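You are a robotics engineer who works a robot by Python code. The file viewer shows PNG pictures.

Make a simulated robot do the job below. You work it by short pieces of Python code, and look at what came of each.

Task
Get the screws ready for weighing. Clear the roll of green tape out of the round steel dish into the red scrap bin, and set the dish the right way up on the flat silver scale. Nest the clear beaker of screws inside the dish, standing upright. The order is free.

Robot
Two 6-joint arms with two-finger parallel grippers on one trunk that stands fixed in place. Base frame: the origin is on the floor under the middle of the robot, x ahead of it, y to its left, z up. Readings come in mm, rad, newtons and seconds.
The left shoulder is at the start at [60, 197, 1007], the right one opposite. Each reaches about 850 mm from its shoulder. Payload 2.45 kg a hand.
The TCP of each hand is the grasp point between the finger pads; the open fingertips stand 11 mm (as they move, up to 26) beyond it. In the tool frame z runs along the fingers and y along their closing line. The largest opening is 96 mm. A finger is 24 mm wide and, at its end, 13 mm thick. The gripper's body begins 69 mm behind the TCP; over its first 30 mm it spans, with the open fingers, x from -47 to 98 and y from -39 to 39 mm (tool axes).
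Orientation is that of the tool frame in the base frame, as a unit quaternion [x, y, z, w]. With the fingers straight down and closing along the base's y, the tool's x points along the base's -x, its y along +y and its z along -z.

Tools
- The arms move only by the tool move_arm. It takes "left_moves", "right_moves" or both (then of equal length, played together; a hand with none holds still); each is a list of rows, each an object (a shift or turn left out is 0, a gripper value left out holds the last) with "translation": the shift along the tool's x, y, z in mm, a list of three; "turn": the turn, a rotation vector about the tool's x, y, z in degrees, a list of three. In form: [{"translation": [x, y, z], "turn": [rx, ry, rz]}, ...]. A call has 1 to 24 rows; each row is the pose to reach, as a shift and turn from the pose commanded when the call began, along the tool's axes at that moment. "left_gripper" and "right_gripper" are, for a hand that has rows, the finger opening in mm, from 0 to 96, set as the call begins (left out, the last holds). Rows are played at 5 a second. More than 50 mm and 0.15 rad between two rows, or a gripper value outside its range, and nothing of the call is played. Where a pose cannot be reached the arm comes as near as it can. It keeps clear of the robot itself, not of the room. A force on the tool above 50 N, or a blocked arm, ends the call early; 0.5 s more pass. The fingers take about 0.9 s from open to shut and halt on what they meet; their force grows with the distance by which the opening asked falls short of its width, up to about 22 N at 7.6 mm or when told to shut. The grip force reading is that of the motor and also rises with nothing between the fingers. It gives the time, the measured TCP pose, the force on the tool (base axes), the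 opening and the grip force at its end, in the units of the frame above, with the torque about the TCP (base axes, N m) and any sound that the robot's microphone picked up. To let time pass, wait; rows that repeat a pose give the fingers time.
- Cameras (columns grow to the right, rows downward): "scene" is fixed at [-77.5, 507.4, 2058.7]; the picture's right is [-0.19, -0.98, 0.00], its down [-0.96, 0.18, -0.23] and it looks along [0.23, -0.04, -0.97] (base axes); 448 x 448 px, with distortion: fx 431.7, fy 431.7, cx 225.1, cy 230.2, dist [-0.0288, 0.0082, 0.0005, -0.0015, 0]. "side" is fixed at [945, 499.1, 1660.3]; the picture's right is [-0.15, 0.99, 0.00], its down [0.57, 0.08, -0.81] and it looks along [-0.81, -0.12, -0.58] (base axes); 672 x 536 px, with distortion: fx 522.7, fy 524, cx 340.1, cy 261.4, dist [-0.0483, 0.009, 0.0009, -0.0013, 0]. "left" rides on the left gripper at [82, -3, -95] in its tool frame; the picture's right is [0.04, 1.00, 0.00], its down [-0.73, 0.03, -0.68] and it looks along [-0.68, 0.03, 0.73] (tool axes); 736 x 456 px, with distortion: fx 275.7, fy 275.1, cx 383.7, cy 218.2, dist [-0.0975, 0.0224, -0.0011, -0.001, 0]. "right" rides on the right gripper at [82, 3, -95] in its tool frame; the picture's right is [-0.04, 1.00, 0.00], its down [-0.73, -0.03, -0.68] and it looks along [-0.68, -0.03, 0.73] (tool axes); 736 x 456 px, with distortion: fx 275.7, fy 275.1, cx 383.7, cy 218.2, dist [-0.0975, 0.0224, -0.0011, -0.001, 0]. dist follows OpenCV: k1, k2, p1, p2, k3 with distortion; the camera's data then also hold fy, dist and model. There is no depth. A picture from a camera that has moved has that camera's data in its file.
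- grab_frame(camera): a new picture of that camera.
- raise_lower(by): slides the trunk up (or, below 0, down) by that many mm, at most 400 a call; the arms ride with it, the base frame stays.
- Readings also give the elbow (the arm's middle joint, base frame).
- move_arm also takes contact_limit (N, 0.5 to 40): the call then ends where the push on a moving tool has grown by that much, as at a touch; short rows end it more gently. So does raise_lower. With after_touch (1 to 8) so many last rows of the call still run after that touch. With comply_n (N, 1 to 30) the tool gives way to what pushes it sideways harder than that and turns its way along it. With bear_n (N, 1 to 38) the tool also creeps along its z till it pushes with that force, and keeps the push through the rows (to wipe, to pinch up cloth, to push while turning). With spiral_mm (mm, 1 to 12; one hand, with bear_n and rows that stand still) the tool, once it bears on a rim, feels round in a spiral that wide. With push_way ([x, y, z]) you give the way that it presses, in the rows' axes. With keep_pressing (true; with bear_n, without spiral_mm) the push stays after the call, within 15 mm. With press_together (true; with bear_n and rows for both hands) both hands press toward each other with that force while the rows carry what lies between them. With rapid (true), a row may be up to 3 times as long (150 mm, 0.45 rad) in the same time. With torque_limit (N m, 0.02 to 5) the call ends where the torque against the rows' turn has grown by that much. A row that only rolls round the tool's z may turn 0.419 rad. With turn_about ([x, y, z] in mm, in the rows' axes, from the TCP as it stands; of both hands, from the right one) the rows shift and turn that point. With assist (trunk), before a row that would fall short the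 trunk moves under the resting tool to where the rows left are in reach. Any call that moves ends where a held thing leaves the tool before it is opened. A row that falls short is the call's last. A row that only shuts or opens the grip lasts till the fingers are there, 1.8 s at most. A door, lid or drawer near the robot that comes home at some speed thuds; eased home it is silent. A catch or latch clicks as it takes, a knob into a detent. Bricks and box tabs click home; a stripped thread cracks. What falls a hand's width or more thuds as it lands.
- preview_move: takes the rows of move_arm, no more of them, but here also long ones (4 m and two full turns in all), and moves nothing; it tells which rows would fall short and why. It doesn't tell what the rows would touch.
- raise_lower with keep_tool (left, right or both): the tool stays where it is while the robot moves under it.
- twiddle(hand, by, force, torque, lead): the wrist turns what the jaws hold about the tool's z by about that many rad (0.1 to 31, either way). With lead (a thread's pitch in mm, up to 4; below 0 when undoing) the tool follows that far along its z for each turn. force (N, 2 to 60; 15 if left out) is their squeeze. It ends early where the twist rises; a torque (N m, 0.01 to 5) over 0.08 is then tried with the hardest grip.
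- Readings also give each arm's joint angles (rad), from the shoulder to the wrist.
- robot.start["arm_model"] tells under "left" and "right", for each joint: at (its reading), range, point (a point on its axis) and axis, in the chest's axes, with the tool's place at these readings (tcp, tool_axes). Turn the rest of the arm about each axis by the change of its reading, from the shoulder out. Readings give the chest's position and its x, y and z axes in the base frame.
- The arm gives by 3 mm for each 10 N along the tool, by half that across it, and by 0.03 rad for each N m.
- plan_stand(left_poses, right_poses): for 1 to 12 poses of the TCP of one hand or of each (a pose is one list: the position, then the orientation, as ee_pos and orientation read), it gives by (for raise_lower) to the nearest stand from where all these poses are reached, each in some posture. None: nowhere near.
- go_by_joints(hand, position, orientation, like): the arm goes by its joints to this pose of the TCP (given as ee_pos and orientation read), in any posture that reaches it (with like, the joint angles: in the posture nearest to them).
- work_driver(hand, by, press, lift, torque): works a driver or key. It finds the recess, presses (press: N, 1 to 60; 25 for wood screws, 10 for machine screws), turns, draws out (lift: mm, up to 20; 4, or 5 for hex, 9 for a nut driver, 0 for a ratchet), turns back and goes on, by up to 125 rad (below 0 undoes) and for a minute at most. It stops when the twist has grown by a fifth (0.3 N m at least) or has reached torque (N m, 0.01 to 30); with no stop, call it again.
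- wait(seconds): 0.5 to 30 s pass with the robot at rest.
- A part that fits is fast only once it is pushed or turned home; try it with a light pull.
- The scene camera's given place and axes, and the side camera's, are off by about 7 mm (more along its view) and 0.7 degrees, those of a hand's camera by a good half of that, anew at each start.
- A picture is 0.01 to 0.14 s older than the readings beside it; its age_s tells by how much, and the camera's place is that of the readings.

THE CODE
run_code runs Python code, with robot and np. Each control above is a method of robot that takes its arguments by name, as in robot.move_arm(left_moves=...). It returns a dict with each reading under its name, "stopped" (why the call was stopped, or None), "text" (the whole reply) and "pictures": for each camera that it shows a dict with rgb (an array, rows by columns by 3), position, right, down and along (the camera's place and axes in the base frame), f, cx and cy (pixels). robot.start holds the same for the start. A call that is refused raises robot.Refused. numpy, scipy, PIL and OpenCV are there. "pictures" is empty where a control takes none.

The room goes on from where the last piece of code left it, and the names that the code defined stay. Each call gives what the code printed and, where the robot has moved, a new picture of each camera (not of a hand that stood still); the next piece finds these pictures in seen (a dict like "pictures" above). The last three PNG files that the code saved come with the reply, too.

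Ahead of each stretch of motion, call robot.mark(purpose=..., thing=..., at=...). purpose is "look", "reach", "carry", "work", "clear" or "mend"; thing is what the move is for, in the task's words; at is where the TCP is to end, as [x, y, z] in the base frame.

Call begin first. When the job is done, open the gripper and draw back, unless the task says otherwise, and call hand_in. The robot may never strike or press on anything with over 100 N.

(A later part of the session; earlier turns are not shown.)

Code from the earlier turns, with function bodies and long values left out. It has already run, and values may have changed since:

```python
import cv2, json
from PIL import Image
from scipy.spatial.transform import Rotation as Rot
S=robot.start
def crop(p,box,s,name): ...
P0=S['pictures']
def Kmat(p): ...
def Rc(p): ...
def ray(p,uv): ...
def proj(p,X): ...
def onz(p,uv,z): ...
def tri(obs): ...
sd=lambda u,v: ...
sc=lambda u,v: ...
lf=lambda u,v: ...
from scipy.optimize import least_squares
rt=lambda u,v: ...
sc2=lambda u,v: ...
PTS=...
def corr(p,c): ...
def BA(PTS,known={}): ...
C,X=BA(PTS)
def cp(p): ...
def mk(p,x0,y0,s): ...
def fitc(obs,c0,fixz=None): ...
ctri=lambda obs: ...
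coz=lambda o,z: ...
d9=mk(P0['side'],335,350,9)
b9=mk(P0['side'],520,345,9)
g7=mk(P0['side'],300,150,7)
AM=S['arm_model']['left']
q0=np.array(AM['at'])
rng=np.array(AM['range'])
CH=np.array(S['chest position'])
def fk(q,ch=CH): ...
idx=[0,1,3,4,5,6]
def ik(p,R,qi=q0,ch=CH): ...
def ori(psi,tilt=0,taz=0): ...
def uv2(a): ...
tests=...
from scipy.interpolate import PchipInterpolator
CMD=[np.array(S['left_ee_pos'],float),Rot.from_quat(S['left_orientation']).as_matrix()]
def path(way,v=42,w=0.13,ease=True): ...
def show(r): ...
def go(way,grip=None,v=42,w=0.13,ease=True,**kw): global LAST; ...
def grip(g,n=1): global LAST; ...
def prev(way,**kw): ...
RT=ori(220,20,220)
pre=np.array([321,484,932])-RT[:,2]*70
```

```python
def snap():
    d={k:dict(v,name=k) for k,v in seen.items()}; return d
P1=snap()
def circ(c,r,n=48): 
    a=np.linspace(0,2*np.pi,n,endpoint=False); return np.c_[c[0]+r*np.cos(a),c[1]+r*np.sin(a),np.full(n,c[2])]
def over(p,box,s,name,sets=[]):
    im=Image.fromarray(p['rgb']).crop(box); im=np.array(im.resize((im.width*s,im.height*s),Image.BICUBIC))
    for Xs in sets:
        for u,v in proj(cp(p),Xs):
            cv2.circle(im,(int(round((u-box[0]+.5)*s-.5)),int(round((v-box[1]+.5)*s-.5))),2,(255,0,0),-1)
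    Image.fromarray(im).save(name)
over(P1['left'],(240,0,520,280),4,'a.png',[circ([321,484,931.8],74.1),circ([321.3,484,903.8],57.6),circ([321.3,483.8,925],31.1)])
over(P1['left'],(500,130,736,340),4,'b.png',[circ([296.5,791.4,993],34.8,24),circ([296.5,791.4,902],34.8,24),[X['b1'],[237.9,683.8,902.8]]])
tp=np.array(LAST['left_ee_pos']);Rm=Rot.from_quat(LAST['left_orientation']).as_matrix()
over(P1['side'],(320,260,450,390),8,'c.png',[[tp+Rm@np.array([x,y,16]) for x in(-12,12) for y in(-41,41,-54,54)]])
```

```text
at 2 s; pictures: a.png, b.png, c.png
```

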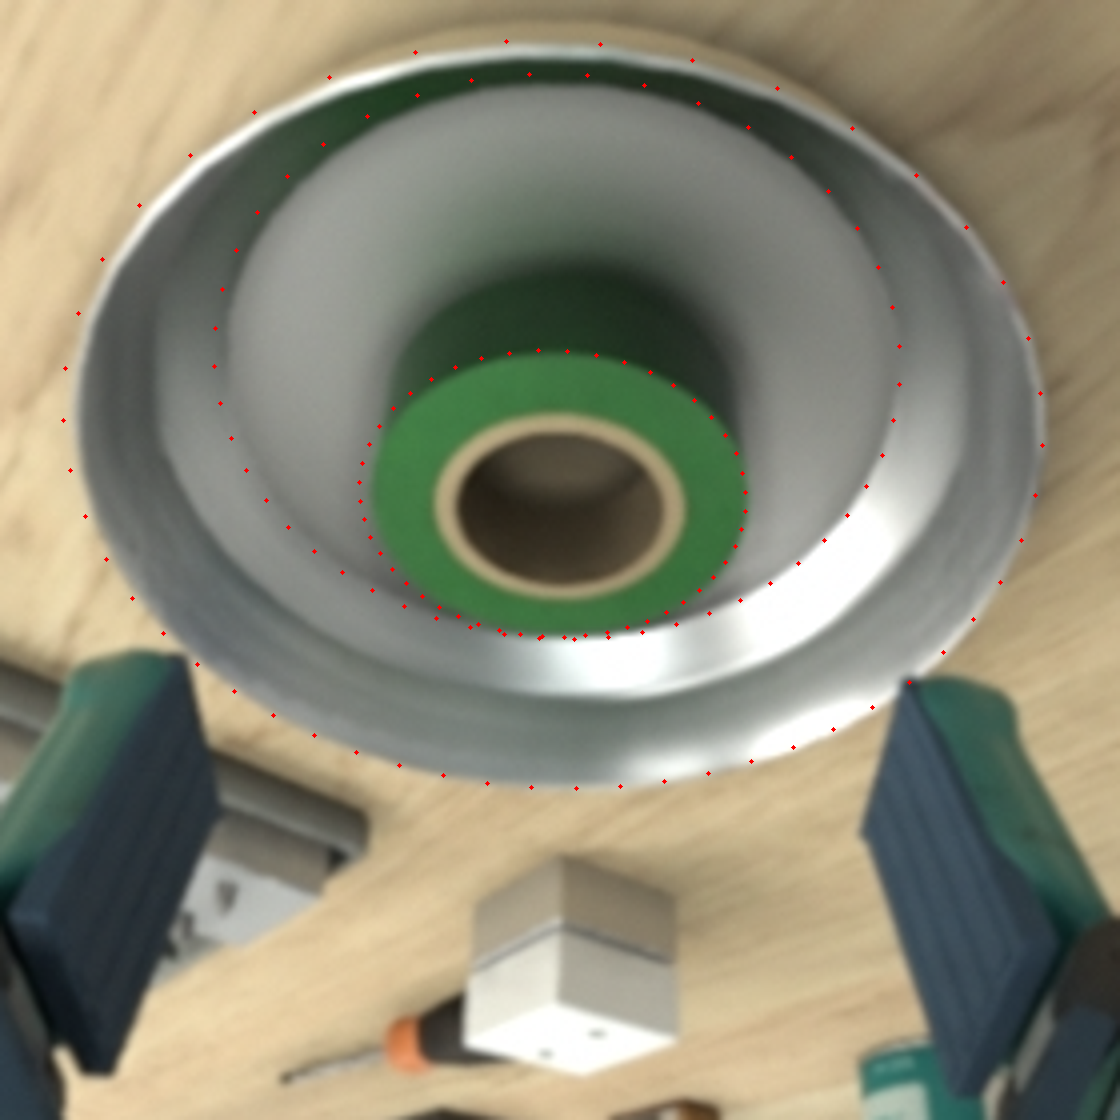

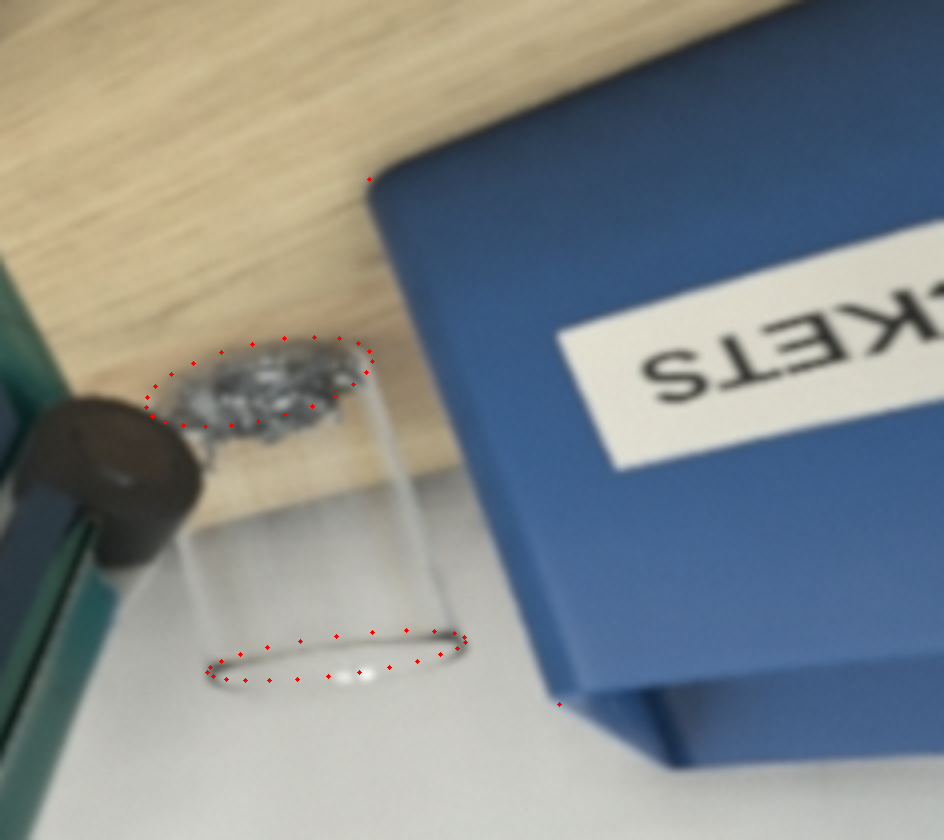

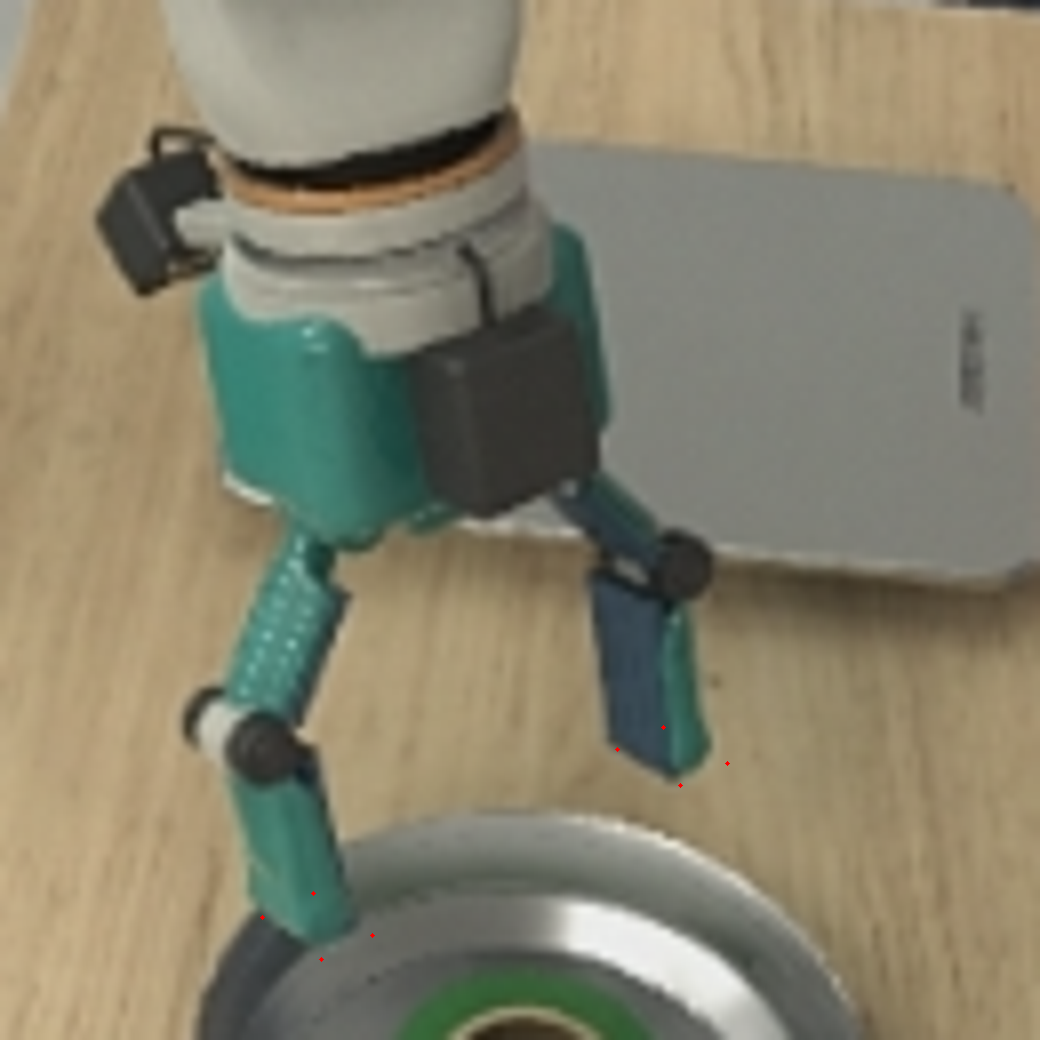

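```python
a4=mk(P1['left'],240,0,4); b4=mk(P1['left'],500,130,4); s8=mk(P1['side'],320,260,8)
PTS['h1'].append(a4(597,1033));PTS['h2'].append(a4(545,1053));PTS['sdtip'].append(a4(283,1079))
PTS['tape'].append(a4(559.5,512)); PTS['b1'].append(b4(560,698))
PTS['f1']=[a4(185,657)];PTS['f2']=[a4(220,812),s8(359,924)];PTS['f3']=[a4(903,682),s8(612,742)];PTS['f4']=[a4(862,832),s8(672,777)]
kn={n:(tp+Rm@np.array(v),1.2) for n,v in {'f1':(11,-41,16),'f2':(-11,-41,16),'f3':(11,41,16),'f4':(-11,41,16)}.items()}
C,X=BA(PTS,kn)
for n in kn: print(n,(Rm.T@(X[n]-tp)).round(1))
rim=[d9(83,370),d9(450,100),d9(842,410),d9(480,695),d9(200,600),d9(700,178),d9(760,595),d9(200,175),
  lf(85,215),lf(250,22),lf(412,200),lf(240,368),sc(609,195),sc(716,89),sc(823,190),sc(716,294),
  a4(76,410),a4(1048,415),a4(560,43),a4(570,788),a4(850,122),a4(370,748)]
print('rim',fitc(rim,[320,483,925,70]))
print('break',fitc([d9(480,196),d9(600,225),d9(775,420),d9(330,205),lf(385,200),lf(240,342),a4(157,380),a4(968,390),a4(600,699),a4(800,632),a4(400,668)],[320,483,915,65]))
print('floor',fitc([d9(170,480),d9(738,490),d9(420,258),d9(280,292),d9(650,322),lf(123,200),lf(245,63),lf(363,195),lf(240,319),a4(229,355),a4(900,365),a4(560,84),a4(600,637),a4(800,565)],[320,483,905,57]))
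print('tape',fitc([d9(305,400),d9(613,415),d9(455,281),d9(462,529),lf(179,210),lf(313,208),lf(246,137),lf(244,281),a4(372,495),a4(749,500),a4(560,352),a4(560,637)],[320,483,925,28]))
bk=[b9(260,235),b9(390,137),b9(520,420),b9(350,370),b9(300,168),b9(520,175),lf(902,295),lf(950,335),lf(1040,161),lf(950,205),lf(1020,307),sc(250,227),sc(303,275),sc(245,331)]
print('beaker',fitc(bk,[295,792,990,33]))
print('red floor',[coz(sc(*q),903) for q in [(160,705),(180,915)]],'rim',[coz(sc(*q),1022) for q in [(300,643),(320,898),(484,740),(92,880)]])
```

```text
scene [ 1.6 -0.9 -1. ] [-0.1  -0.76  0.02]
side [-1.8  0.6 -1.1] [ 0.16  0.07 -0.02]
left [2.1 1.5 2.5] [-0.   -0.14 -0.13]
right [ 0.1 -2.4 -2.3] [-0.14 -0.3   0.32]
tape [320.  486.5 923.2] [[0.2, -0.3], [0.5, 0.3], [0.5, 0.4], [-0.2, -0.2]]
h1 [448.1 615.3 949.5] [[-0.0, -0.0], [0.2, 0.1], [0.5, -0.0], [-0.3, -0.0]]
h2 [473.6 617.1 949.4] [[0.1, -0.1], [-0.0, -0.1], [0.0, -0.1], [-0.1, -0.1]]
tare [105.2 412.3 919.4] [[0.3, 0.0], [0.4, -0.1]]
b1 [ 237.7  687.3 1024.7] [[0.8, 0.0], [-0.2, -0.5], [-0.3, -0.7], [-0.1, 0.2]]
b2 [  90.7  681.2 1020.6] [[-0.3, 0.0], [-0.3, 0.0]]
r1 [  52.1  684.  1021.5] [[-0.2, 0.0], [-0.2, 0.0]]
r2 [ -92.4  684.3 1021.8] [[0.2, -0.0], [0.2, -0.0]]
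r3 [ -90.7  914.7 1022.9] [[0.1, -0.0], [0.1, 0.0]]
p1 [477.1 445.7 930.3] [[0.0, 0.1], [-0.1, 0.2], [0.1, -0.2]]
p2 [503.4 445.7 930.3] [[0.1, 0.1], [-0.2, 0.1], [0.0, -0.1]]
p3 [477.4 506.  930.4] [[0.0, -0.1], [0.2, -0.1], [-0.1, 0.1]]
p4 [503.7 505.7 930.5] [[-0.1, 0.0], [0.1, 0.1], [0.0, -0.1]]
p5 [537.7 445.6 930.2] [[-0.1, -0.1], [0.2, -0.0], [-0.1, 0.1]]
p6 [563.5 445.4 930.6] [[-0.0, -0.1], [0.1, -0.0], [-0.1, 0.0]]
sdtip [700.7 641.8 904.2] [[-0.3, 0.1], [0.0, 0.2], [0.4, -0.0], [-0.6, -0.5]]
tc [-150.2  299.9  894.3] [[-0.1, -0.0], [-0.1, 0.0]]
f1 [324.  434.5 979.1] [[0.1, 0.1]]
f2 [339.9 448.3 987.4] [[0.1, 0.0], [-0.3, 0.2]]
f3 [270.8 498.2 978.9] [[0.1, 0.1], [-0.3, 0.3]]
f4 [287.1 512.  986.9] [[0.1, 0.0], [-0.3, 0.1]]
f1 [ 11.8 -41.7  16.2]
f2 [-10.8 -41.4  15.6]
f3 [11.5 41.3 16.2]
f4 [-11.4  41.3  15.9]
rim (array([320.2, 487.2, 929.1,  74.6]), array([ 1. ,  0.6,  0.1,  0.4,  1. ,  0.3, -0.1, -0.2,  0.3,  0.5, -0.2,
       -0.7, -0.7,  0.3, -1. , -0.3, -0.4,  0.3, -0.6,  1.3, -0.4, -1.4]))
break (array([320.9, 486.6, 911.4,  66.1]), array([-0.4,  0.2, -1.2,  0.3,  0.6,  0.4, -0.6,  1.1,  1.1, -1.3, -0.1]))
floor (array([320.8, 487.1, 901.8,  57.5]), array([ 0.3, -0.8, -1. ,  0.4,  0.5,  0.8,  0.7, -0. ,  0.5, -1.1,  0. ,
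       -0.6, -0.2,  0.5]))
tape (array([320.7, 486.7, 923. ,  31.1]), array([-0.3, -0.6,  0. ,  0.5,  0.4, -0.5,  0.8,  0.4, -0.9,  0.1, -0.2,
        0.4]))
beaker (array([296. , 794.5, 992.5,  34.9]), array([-0.3,  0.8, -0.2,  0. , -1. , -0.6, -0.2, -0.4, -0.3,  0.5,  0.9,
       -0.3,  1. , -0. ]))
red floor [array([ 47.7, 908.6, 903. ]), array([-86.6, 910.3, 903. ])] rim [array([  55.3,  781.7, 1022. ]), array([ -91.5,  788.6, 1022. ]), array([ -21.2,  682.9, 1022. ]), array([ -56.8,  916.4, 1022. ])]
at 2 s; pictures: none, as the robot has not moved
```

```python
g=np.array([320.7,486.5,930])+4.5*uv2(220)
robot.mark(purpose='reach',thing='roll of green tape',at=g.round().tolist())
r=go([(g,RT)],v=30)
r=grip(50)
```

```text
5 rows
{'stopped': None, 'time_s': 4.2, 'left_ee_pos': [318.3, 484.0, 930.8], 'left_orientation': [-0.338, 0.925, 0.058, 0.163], 'left_contact_force': [0.6, -0.1, 0.4], 'left_ft_torque': [-0.03, -0.01, 0.0], 'left_finger_gap': 82.1, 'left_grip_force': 0.1, 'left_joint angles': [0.733, -0.077, 0.0, 2.238, -0.531, 0.44, 0.34], 'chest position': [1.4, -0.4, 1005.3]}
  > left joints allow a turn about the tool's z of: [3.316, -2.618]
{'stopped': None, 'time_s': 5.0, 'left_ee_pos': [318.2, 484.2, 930.6], 'left_orientation': [-0.338, 0.925, 0.058, 0.163], 'left_contact_force': [-0.4, -0.3, 0.2], 'left_ft_torque': [0.01, -0.04, -0.02], 'left_finger_gap': 60.6, 'left_grip_force': 21.9, 'left_joint angles': [0.733, -0.077, 0.0, 2.238, -0.531, 0.438, 0.339], 'chest position': [1.4, -0.4, 1005.3]}
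  > left joints allow a turn about the tool's z of: [3.316, -2.618]
at 5 s; pictures: scene, left, side
```

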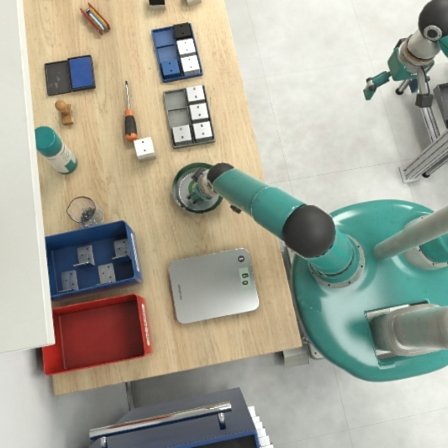

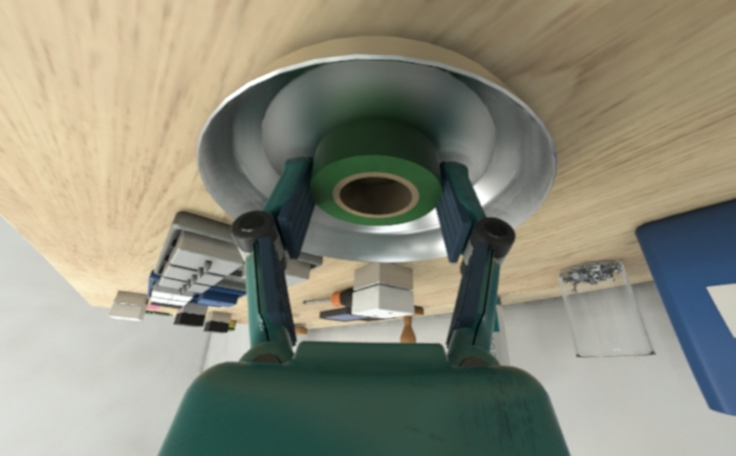

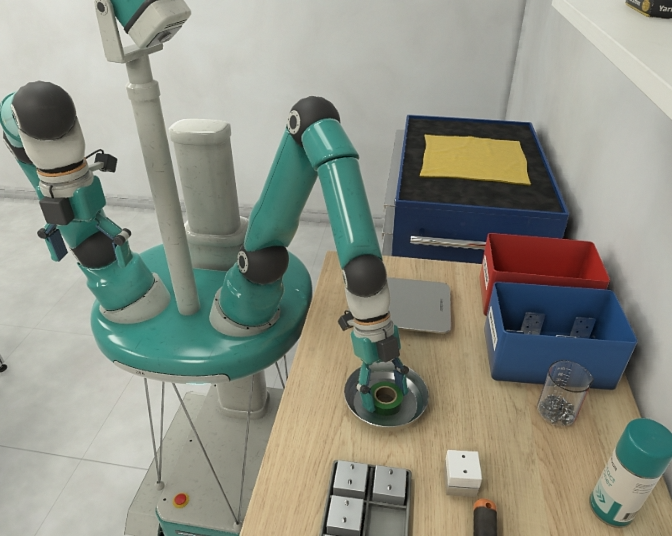

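```python
P2=snap()
RB=ori(270,20,270)
way=[([312,486,990],RT),([190,615,1088],ori(243,20,243)),([45,750,1088],ori(264,20,264)),([-19,808,1068],RB)]
prev(way)
robot.mark(purpose='carry',thing='roll of green tape',at=[-19,838,933])
r=go(way,v=47)
```

```text
16 every row is in reach
16 rows
{'stopped': None, 'time_s': 8.6, 'left_ee_pos': [-19.9, 808.5, 1068.3], 'left_orientation': [-0.696, 0.696, 0.124, 0.121], 'left_contact_force': [-0.3, 1.1, -0.6], 'left_ft_torque': [-0.02, -0.02, -0.02], 'left_finger_gap': 60.6, 'left_grip_force': 21.8, 'left_joint angles': [1.765, 0.429, 0.0, 0.726, 0.126, 1.299, -0.182], 'chest position': [1.3, -0.4, 1005.3]}
  > left joints allow a turn about the tool's z of: [2.793, -3.142]
at 9 s; pictures: scene, left, side
```

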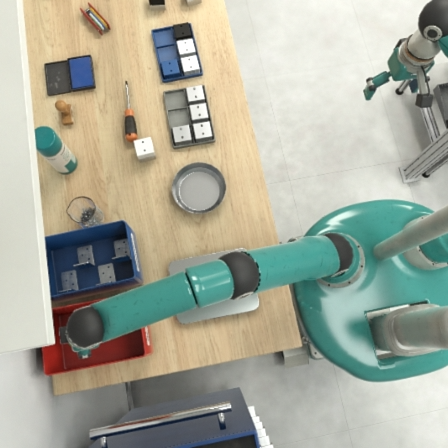

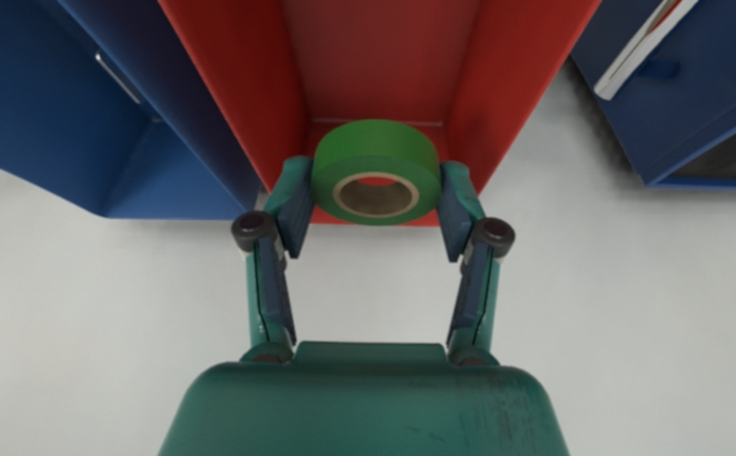

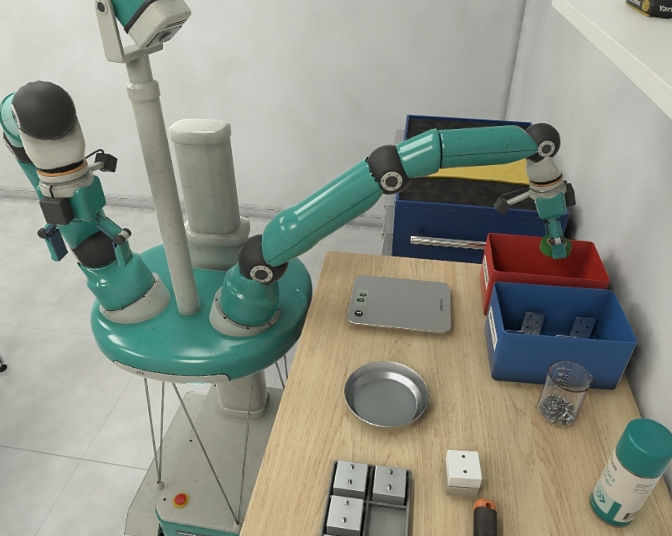

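```python
P3=snap(); L=P3['left']
print('floor corners',ctri([(L,(311,120)),sc(160,705)]),ctri([(L,(445,124)),sc(180,915)]))
print([coz((L,q),903) for q in [(311,120),(445,124),(281,0),(481,0)]])
print('rim',[coz((L,q),1022) for q in [(157,0),(268,190),(602,0),(480,193),(375,225)]])
tp=np.array(LAST['left_ee_pos']);Rm=Rot.from_quat(LAST['left_orientation']).as_matrix()
def onx(o,x):
    a,d=ray(cp(o[0]),o[1]); return (a+d*(x-a[0])/d[0])
print('camera back edge rel TCP',onx((P3['side'],(493,205)),-20)-tp, onx((P3['side'],(503,216)),-8)-tp)
over(P3['side'],(470,110,630,300),5,'a.png',[[tp,tp+Rm@[82,-3,-95]]])
```

```text
floor corners (array([ 48.1, 905.8, 910. ]), [1.2, 1.2]) (array([-88.8, 907.1, 908.6]), [2.5, 2.5])
[array([ 51.4, 911.9, 903. ]), array([-92.7, 910.7, 903. ]), array([ 52.8, 796. , 903. ]), array([-91.7, 789.5, 903. ])]
rim [array([  58.4,  745.3, 1022. ]), array([  57.8,  866.9, 1022. ]), array([ -95.6,  738.3, 1022. ]), array([ -94.8,  862.8, 1022. ]), array([ -19.9,  919.9, 1022. ])]
camera back edge rel TCP [-1.00000000e-01 -1.38254525e+02  6.56183745e+01] [  11.9        -116.4245984    48.59103325]
at 9 s; pictures: a.png
```

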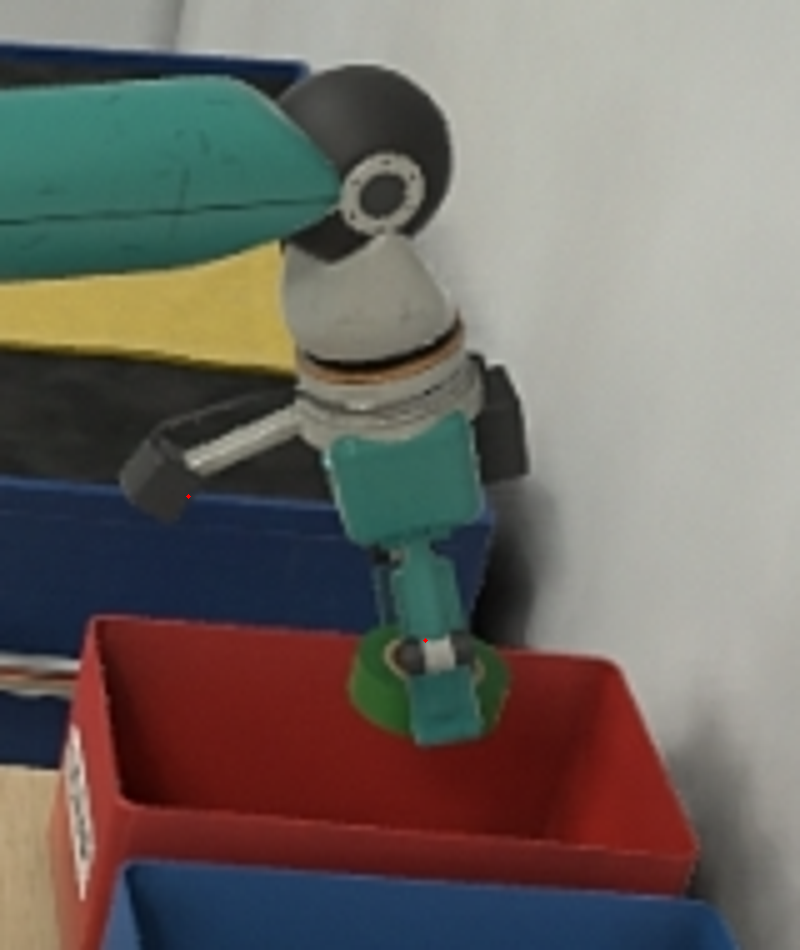

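```python
way=[([-19.5,846,1000],RB),([-19.5,850,943],RB)]
prev(way,v=35)
robot.mark(purpose='carry',thing='roll of green tape',at=[-20,850,932])
r=go(way,v=35)
if not r['stopped']:
    r=go([([-19.5,850,928],RB)],v=3,ease=False,contact_limit=3)
```

```text
6 every row is in reach
6 rows
{'stopped': None, 'time_s': 10.2, 'left_ee_pos': [-20.3, 851.5, 942.7], 'left_orientation': [0.696, -0.696, -0.125, -0.122], 'left_contact_force': [0.6, -0.6, -0.4], 'left_ft_torque': [0.0, -0.02, 0.0], 'left_finger_gap': 60.6, 'left_grip_force': 21.2, 'left_joint angles': [1.731, 0.628, 0.0, 0.768, 0.115, 1.056, -0.18], 'chest position': [1.3, -0.4, 1005.3]}
  > left joints allow a turn about the tool's z of: [2.793, -3.142]
5 rows
{'stopped': "stopped in row 5 (left hand): the force on the tool changed by as much as was asked; the commanded pose now lies on the row's line, as far along as the tool got", 'time_s': 11.9, 'left_ee_pos': [-20.3, 851.4, 931.5], 'left_orientation': [0.696, -0.696, -0.125, -0.122], 'left_contact_force': [0.0, -0.2, 0.5], 'left_ft_torque': [0.0, -0.04, -0.02], 'left_finger_gap': 60.6, 'left_grip_force': 21.6, 'left_joint angles': [1.731, 0.632, 0.0, 0.801, 0.119, 1.019, -0.185], 'chest position': [1.3, -0.4, 1005.3]}
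  > left joints allow a turn about the tool's z of: [2.793, -3.142]
  > stopped in row 5 (left hand): the force on the tool changed by as much as was asked; the commanded pose now lies on the row's line, as far along as the tool got
at 12 s; pictures: scene, left, side
```

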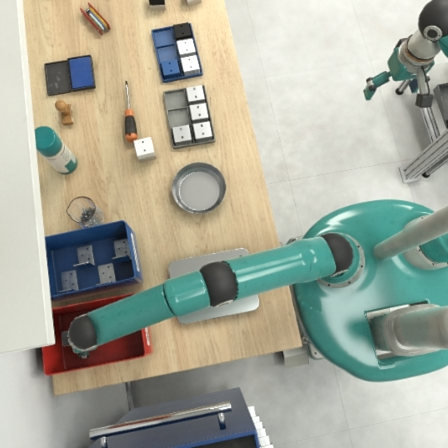

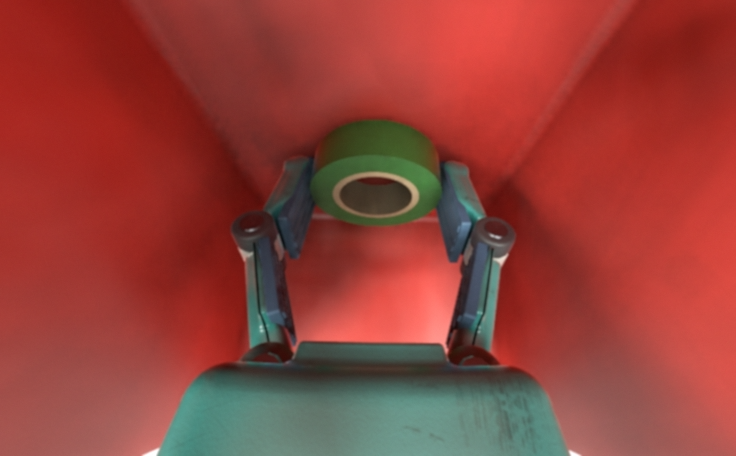

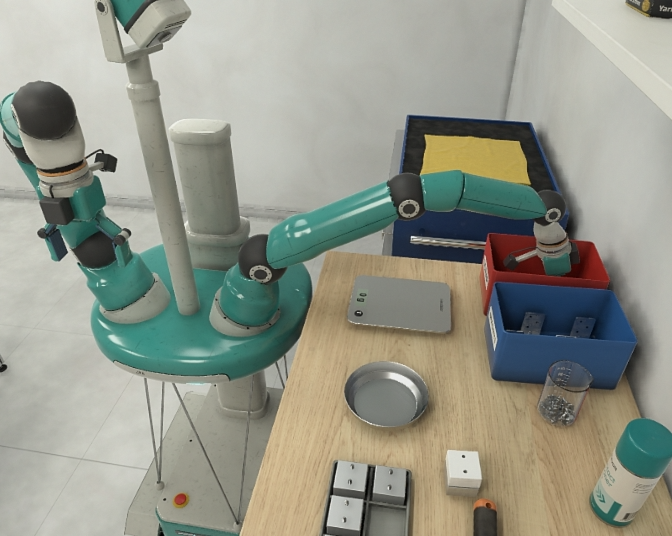

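```python
robot.mark(purpose='clear',thing='roll of green tape',at=[-19,808,1072])
r=grip(73)
r=go([([-20,847,1000],RB),([-19,808,1072],RB)],v=45)
DC=np.array([320.3,487.1,0]); AZ=85; RD=ori(AZ+90,21,AZ)
gd=DC+76.7*uv2(AZ)+[0,0,937.3]
pre=gd-RD[:,2]*50
if not r['stopped']:
    way=[([90,690,1088],ori(240,8,250)),([255,603,1055],ori(193,13,AZ)),(pre,RD)]
    prev(way)
    robot.mark(purpose='reach',thing='round steel dish',at=gd.round().tolist())
    r=go(way,grip=32,v=47,w=.14)
```

```text
{'stopped': None, 'time_s': 12.4, 'left_ee_pos': [-20.1, 851.3, 931.2], 'left_orientation': [0.697, -0.696, -0.122, -0.12], 'left_contact_force': [-0.1, -0.2, -1.2], 'left_ft_torque': [-0.01, 0.04, 0.04], 'left_finger_gap': 73.1, 'left_grip_force': 0.0, 'left_joint angles': [1.731, 0.632, 0.0, 0.801, 0.117, 1.019, -0.185], 'chest position': [1.3, -0.3, 1005.3]}
  > left joints allow a turn about the tool's z of: [2.793, -3.142]
6 rows
{'stopped': None, 'time_s': 14.1, 'left_ee_pos': [-19.2, 808.2, 1072.1], 'left_orientation': [0.698, -0.695, -0.12, -0.124], 'left_contact_force': [0.1, 1.1, 0.5], 'left_ft_torque': [0.01, 0.0, 0.02], 'left_finger_gap': 73.1, 'left_grip_force': 0.1, 'left_joint angles': [1.766, 0.436, 0.0, 0.693, 0.134, 1.326, -0.182], 'chest position': [1.3, -0.2, 1005.3]}
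  > left joints allow a turn about the tool's z of: [2.793, -3.142]
16 every row is in reach
15 rows
{'stopped': None, 'time_s': 17.5, 'left_ee_pos': [327.1, 581.3, 984.7], 'left_orientation': [0.045, 0.982, -0.184, -0.006], 'left_contact_force': [-0.8, -0.1, -0.2], 'left_ft_torque': [0.0, 0.0, -0.02], 'left_finger_gap': 32.1, 'left_grip_force': 0.1, 'left_joint angles': [0.935, 0.456, 0.0, 1.07, -0.01, 1.648, -1.023], 'chest position': [1.5, -0.2, 1005.3]}
  > left joints allow a turn about the tool's z of: [1.92, -4.014]
at 17 s; pictures: scene, left, side
```

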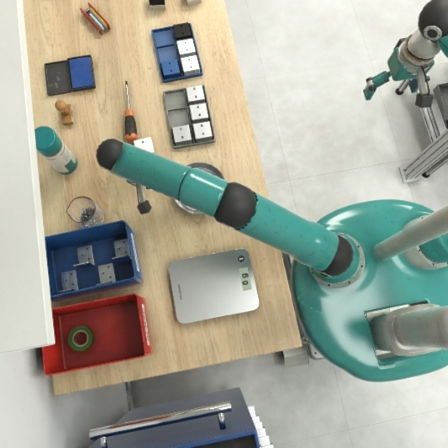

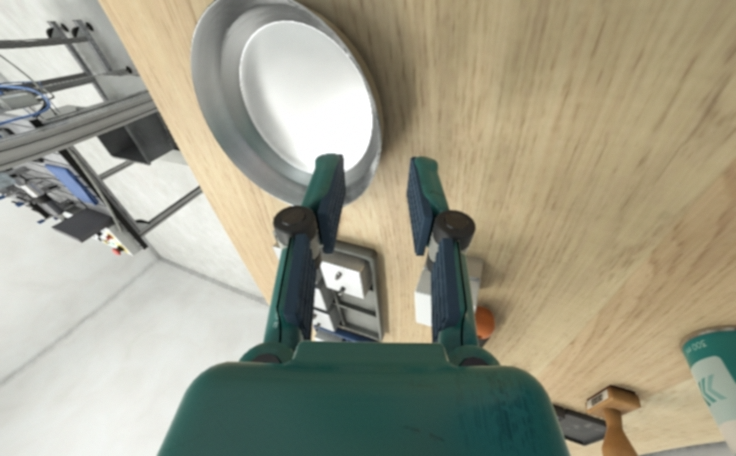

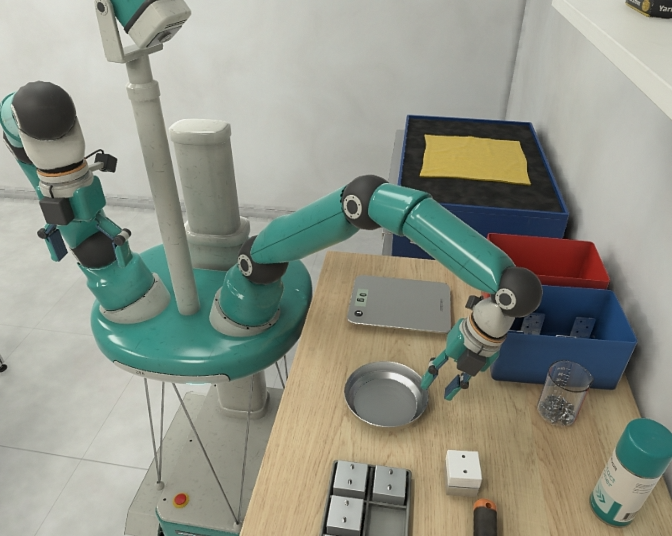

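```python
P4=snap()
sets=[circ([320.3,487.1,929.1],74.6),circ([320.5,487.1,911.4],66.1),circ([320.5,487.1,901.8],57.5)]
over(P4['left'],(170,0,450,260),4,'a.png',sets)
over(P2['left'],(180,20,580,280),3,'b.png',sets)
over(P4['side'],(335,320,495,440),7,'c.png',sets)
```

```text
at 17 s; pictures: a.png, b.png, c.png
```

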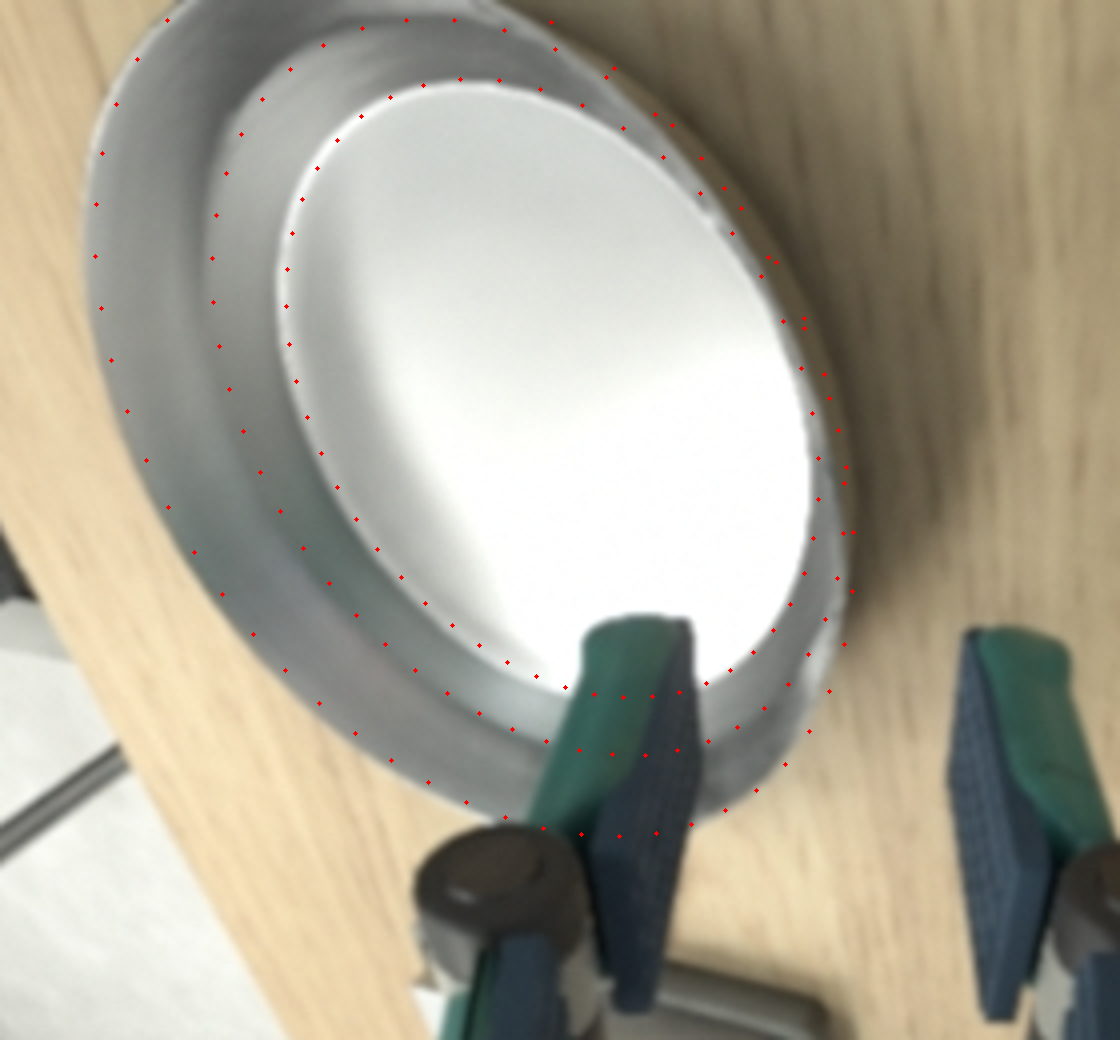

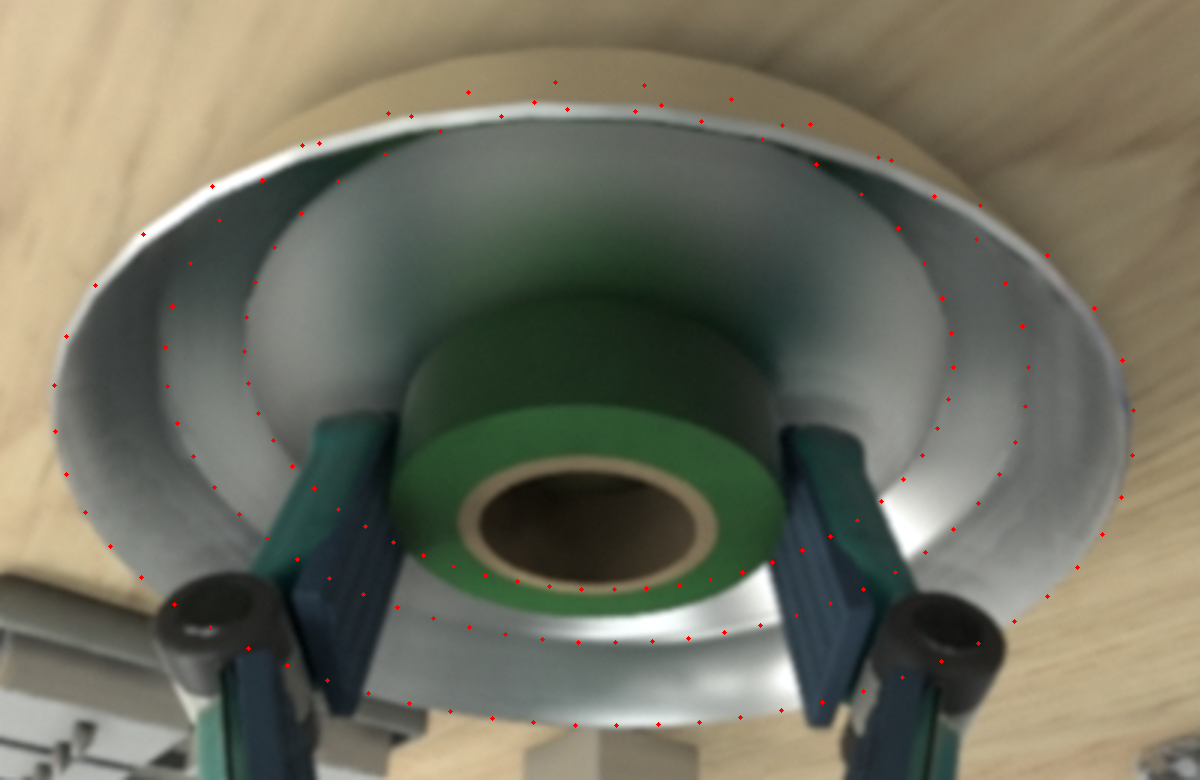

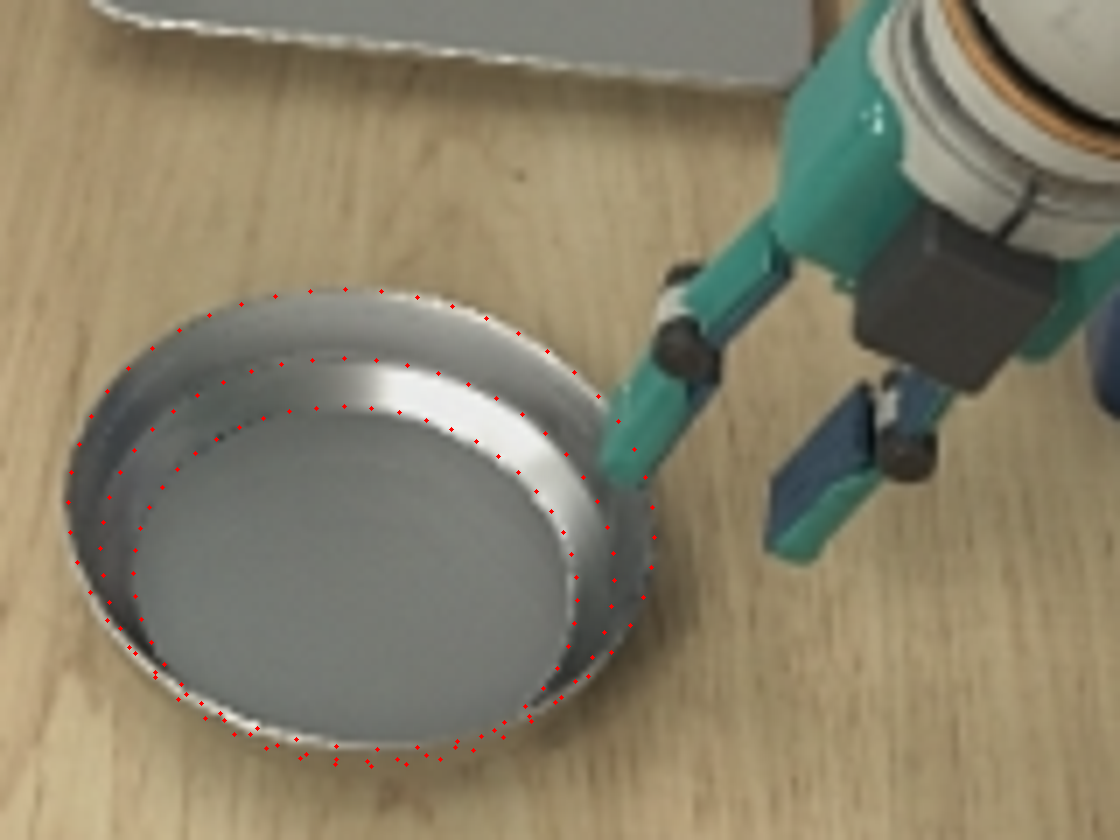

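```python
e4=mk(P4['left'],170,0,4)
print(fitc([e4(83,250),e4(120,415),e4(250,640),e4(420,783),e4(130,55),e4(780,762),e4(847,570),e4(820,400),e4(718,200),e4(600,70)],[320,485,929,74],fixz=929.1))
print(fitc([e4(277,290),e4(470,80),e4(370,550),e4(500,665),e4(785,603),e4(811,490),e4(623,133)],[320,485,902,57],fixz=901.8))
print(np.array(LAST['left_ee_pos'])-CMD[0], np.degrees(Rot.from_matrix(Rot.from_quat(LAST['left_orientation']).as_matrix()@CMD[1].T).as_rotvec()))
f3=mk(P2['left'],180,20,3)
print([(z,np.linalg.norm(coz(f3(590,47),z)[:2]-DC[:2]).round(1)) for z in (908,911,914)],np.linalg.norm(coz(f3(590,118),929.1)[:2]-DC[:2]))
for q in [(750,455),(800,710),(608,610),(938,550)]: print(q,coz(sc(*q),918))
for q in [(250,206),(230,353),(92,265),(393,290)]: print(q,coz(sd(*q),918))
print('display',ctri([sd(145,238),sc(891,604)]),'logo',ctri([sd(364,285),sc(640,608)]))
```

```text
(array([320.7, 485. , 930.1,  75.2]), array([ 0.6, -0.3, -0.2, -0.1, -0. ,  0. ,  0.4,  0.1, -0.3, -0.3]))
(array([321. , 485.2, 900.4,  58. ]), array([ 0.1, -0.1, -0.2,  0.1, -0. , -0.1,  0.2]))
[-1.44653671 -0.05834591  0.72097868] [-0.23627347 -0.25358713 -0.19674632]
[(908, np.float64(67.5)), (911, np.float64(69.2)), (914, np.float64(70.7))] 73.23783175381425
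(750, 455) [135.7 498.1 918. ]
(800, 710) [-35.8 496.8 918. ]
(608, 610) [ 51.6 608.4 918. ]
(938, 550) [ 49.  387.3 918. ]
(250, 206) [-31.4 500.5 918. ]
(230, 353) [137.7 495.1 918. ]
(92, 265) [ 57.3 388.2 918. ]
(393, 290) [ 53.9 608.6 918. ]
display (array([ 20.1, 424.4, 918.1]), [0.7, 0.7]) logo (array([ 49.1, 587.8, 916.2]), [0.1, 0.1])
at 17 s; pictures: none, as the robot has not moved
```

```python
DC=np.array([320.9,485.4,0]); RD=ori(AZ+90,20,AZ)
gd=DC+76.8*uv2(AZ)+[0,0,937.3]
robot.mark(purpose='reach',thing='round steel dish',at=gd.round().tolist())
r=go([(gd,RD)],grip=22,v=25)
if not r['stopped']: r=grip(0)
```

```text
5 rows
{'stopped': None, 'time_s': 18.8, 'left_ee_pos': [325.5, 562.2, 939.3], 'left_orientation': [0.046, 0.983, -0.175, -0.005], 'left_contact_force': [0.4, -0.9, -0.1], 'left_ft_torque': [0.01, 0.01, 0.02], 'left_finger_gap': 22.0, 'left_grip_force': 0.0, 'left_joint angles': [0.934, 0.417, 0.0, 1.306, -0.019, 1.436, -1.018], 'chest position': [1.5, -0.4, 1005.3]}
  > left joints allow a turn about the tool's z of: [1.92, -4.014]
{'stopped': None, 'time_s': 19.6, 'left_ee_pos': [325.8, 562.4, 939.6], 'left_orientation': [0.045, 0.983, -0.175, -0.005], 'left_contact_force': [0.3, 0.1, 0.3], 'left_ft_torque': [0.1, -0.04, 0.0], 'left_finger_gap': 5.1, 'left_grip_force': 21.4, 'left_joint angles': [0.932, 0.417, 0.0, 1.304, -0.019, 1.436, -1.016], 'chest position': [1.6, -0.3, 1005.3]}
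  > left joints allow a turn about the tool's z of: [1.92, -4.014]
at 20 s; pictures: scene, left, side
```

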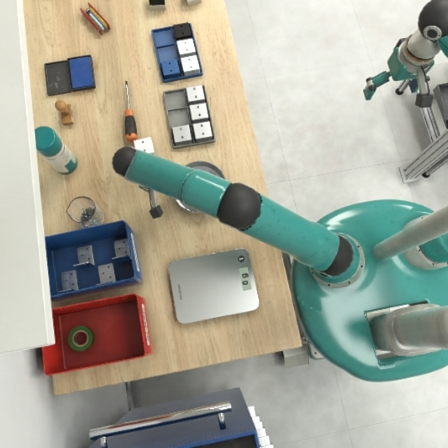

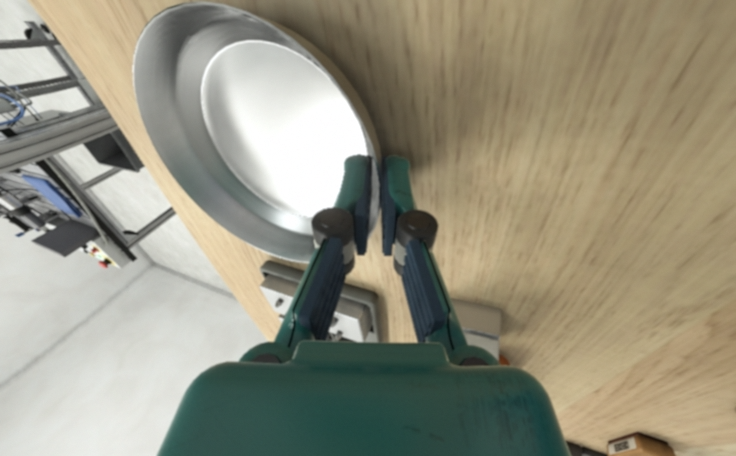

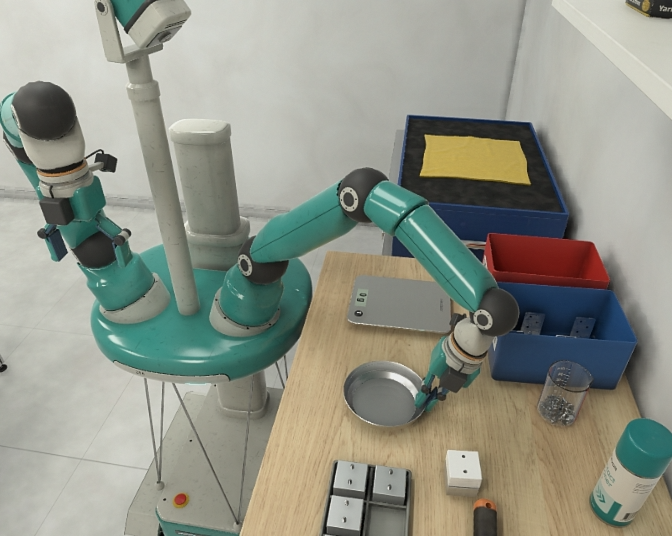

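```python
P5=snap()
SC=np.array([51.5,510,0])
gs=gd-DC+SC+[0,0,17]
way=[(gd+[-8,0,45],RD),((gd+gs)/2+[0,0,58],RD),(gs+[25,0,42],RD),(gs+[0,0,18],RD)]
prev(way,v=36)
robot.mark(purpose='carry',thing='round steel dish',at=gs.round().tolist())
r=go(way,v=36)
```

```text
11 every row is in reach
11 rows
{'stopped': None, 'time_s': 22.2, 'left_ee_pos': [57.8, 585.3, 973.1], 'left_orientation': [0.045, 0.983, -0.176, -0.005], 'left_contact_force': [-1.0, -0.3, -0.4], 'left_ft_torque': [0.08, 0.0, -0.04], 'left_finger_gap': 5.1, 'left_grip_force': 20.7, 'left_joint angles': [1.564, 0.164, 0.0, 1.531, -0.024, 1.447, -1.648], 'chest position': [1.3, -0.3, 1005.3]}
  > left joints allow a turn about the tool's z of: [1.222, -4.538]
at 22 s; pictures: scene, left, side
```

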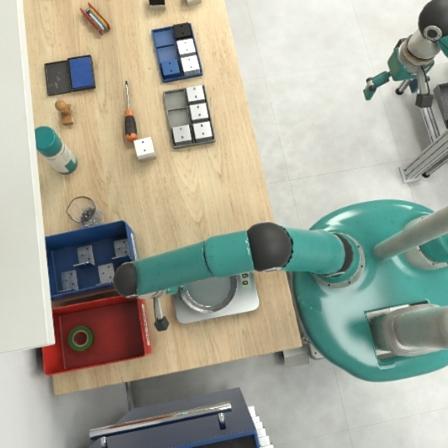

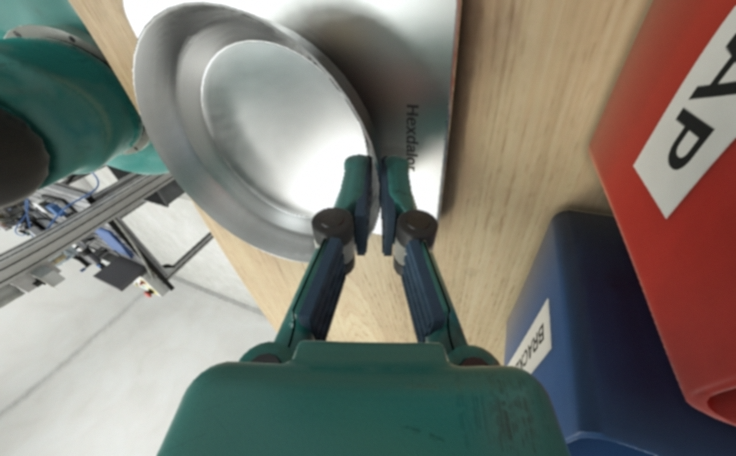

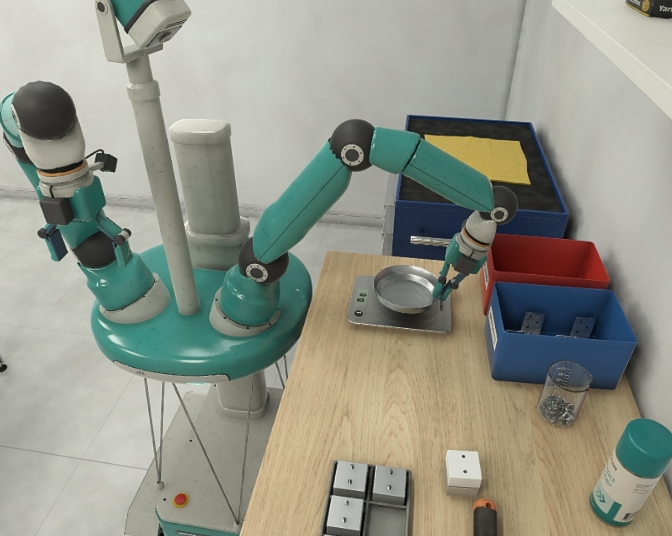

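```python
P6=snap()
def pose(r): return np.array(r['left_ee_pos']),Rot.from_quat(r['left_orientation']).as_matrix()
t6,_=pose(LAST); c=np.array([320.7,485.1,929.6])-[325.8,562.4,939.6]+t6; print(c)
sets=[circ(c,74.9),circ(c-[0,0,28.3],57.7)]
over(P6['left'],(120,0,480,270),3,'a.png',sets)
over(P6['side'],(335,200,505,345),7,'b.png',sets)
```

```text
[ 52.7 508.  963.1]
at 22 s; pictures: a.png, b.png
```

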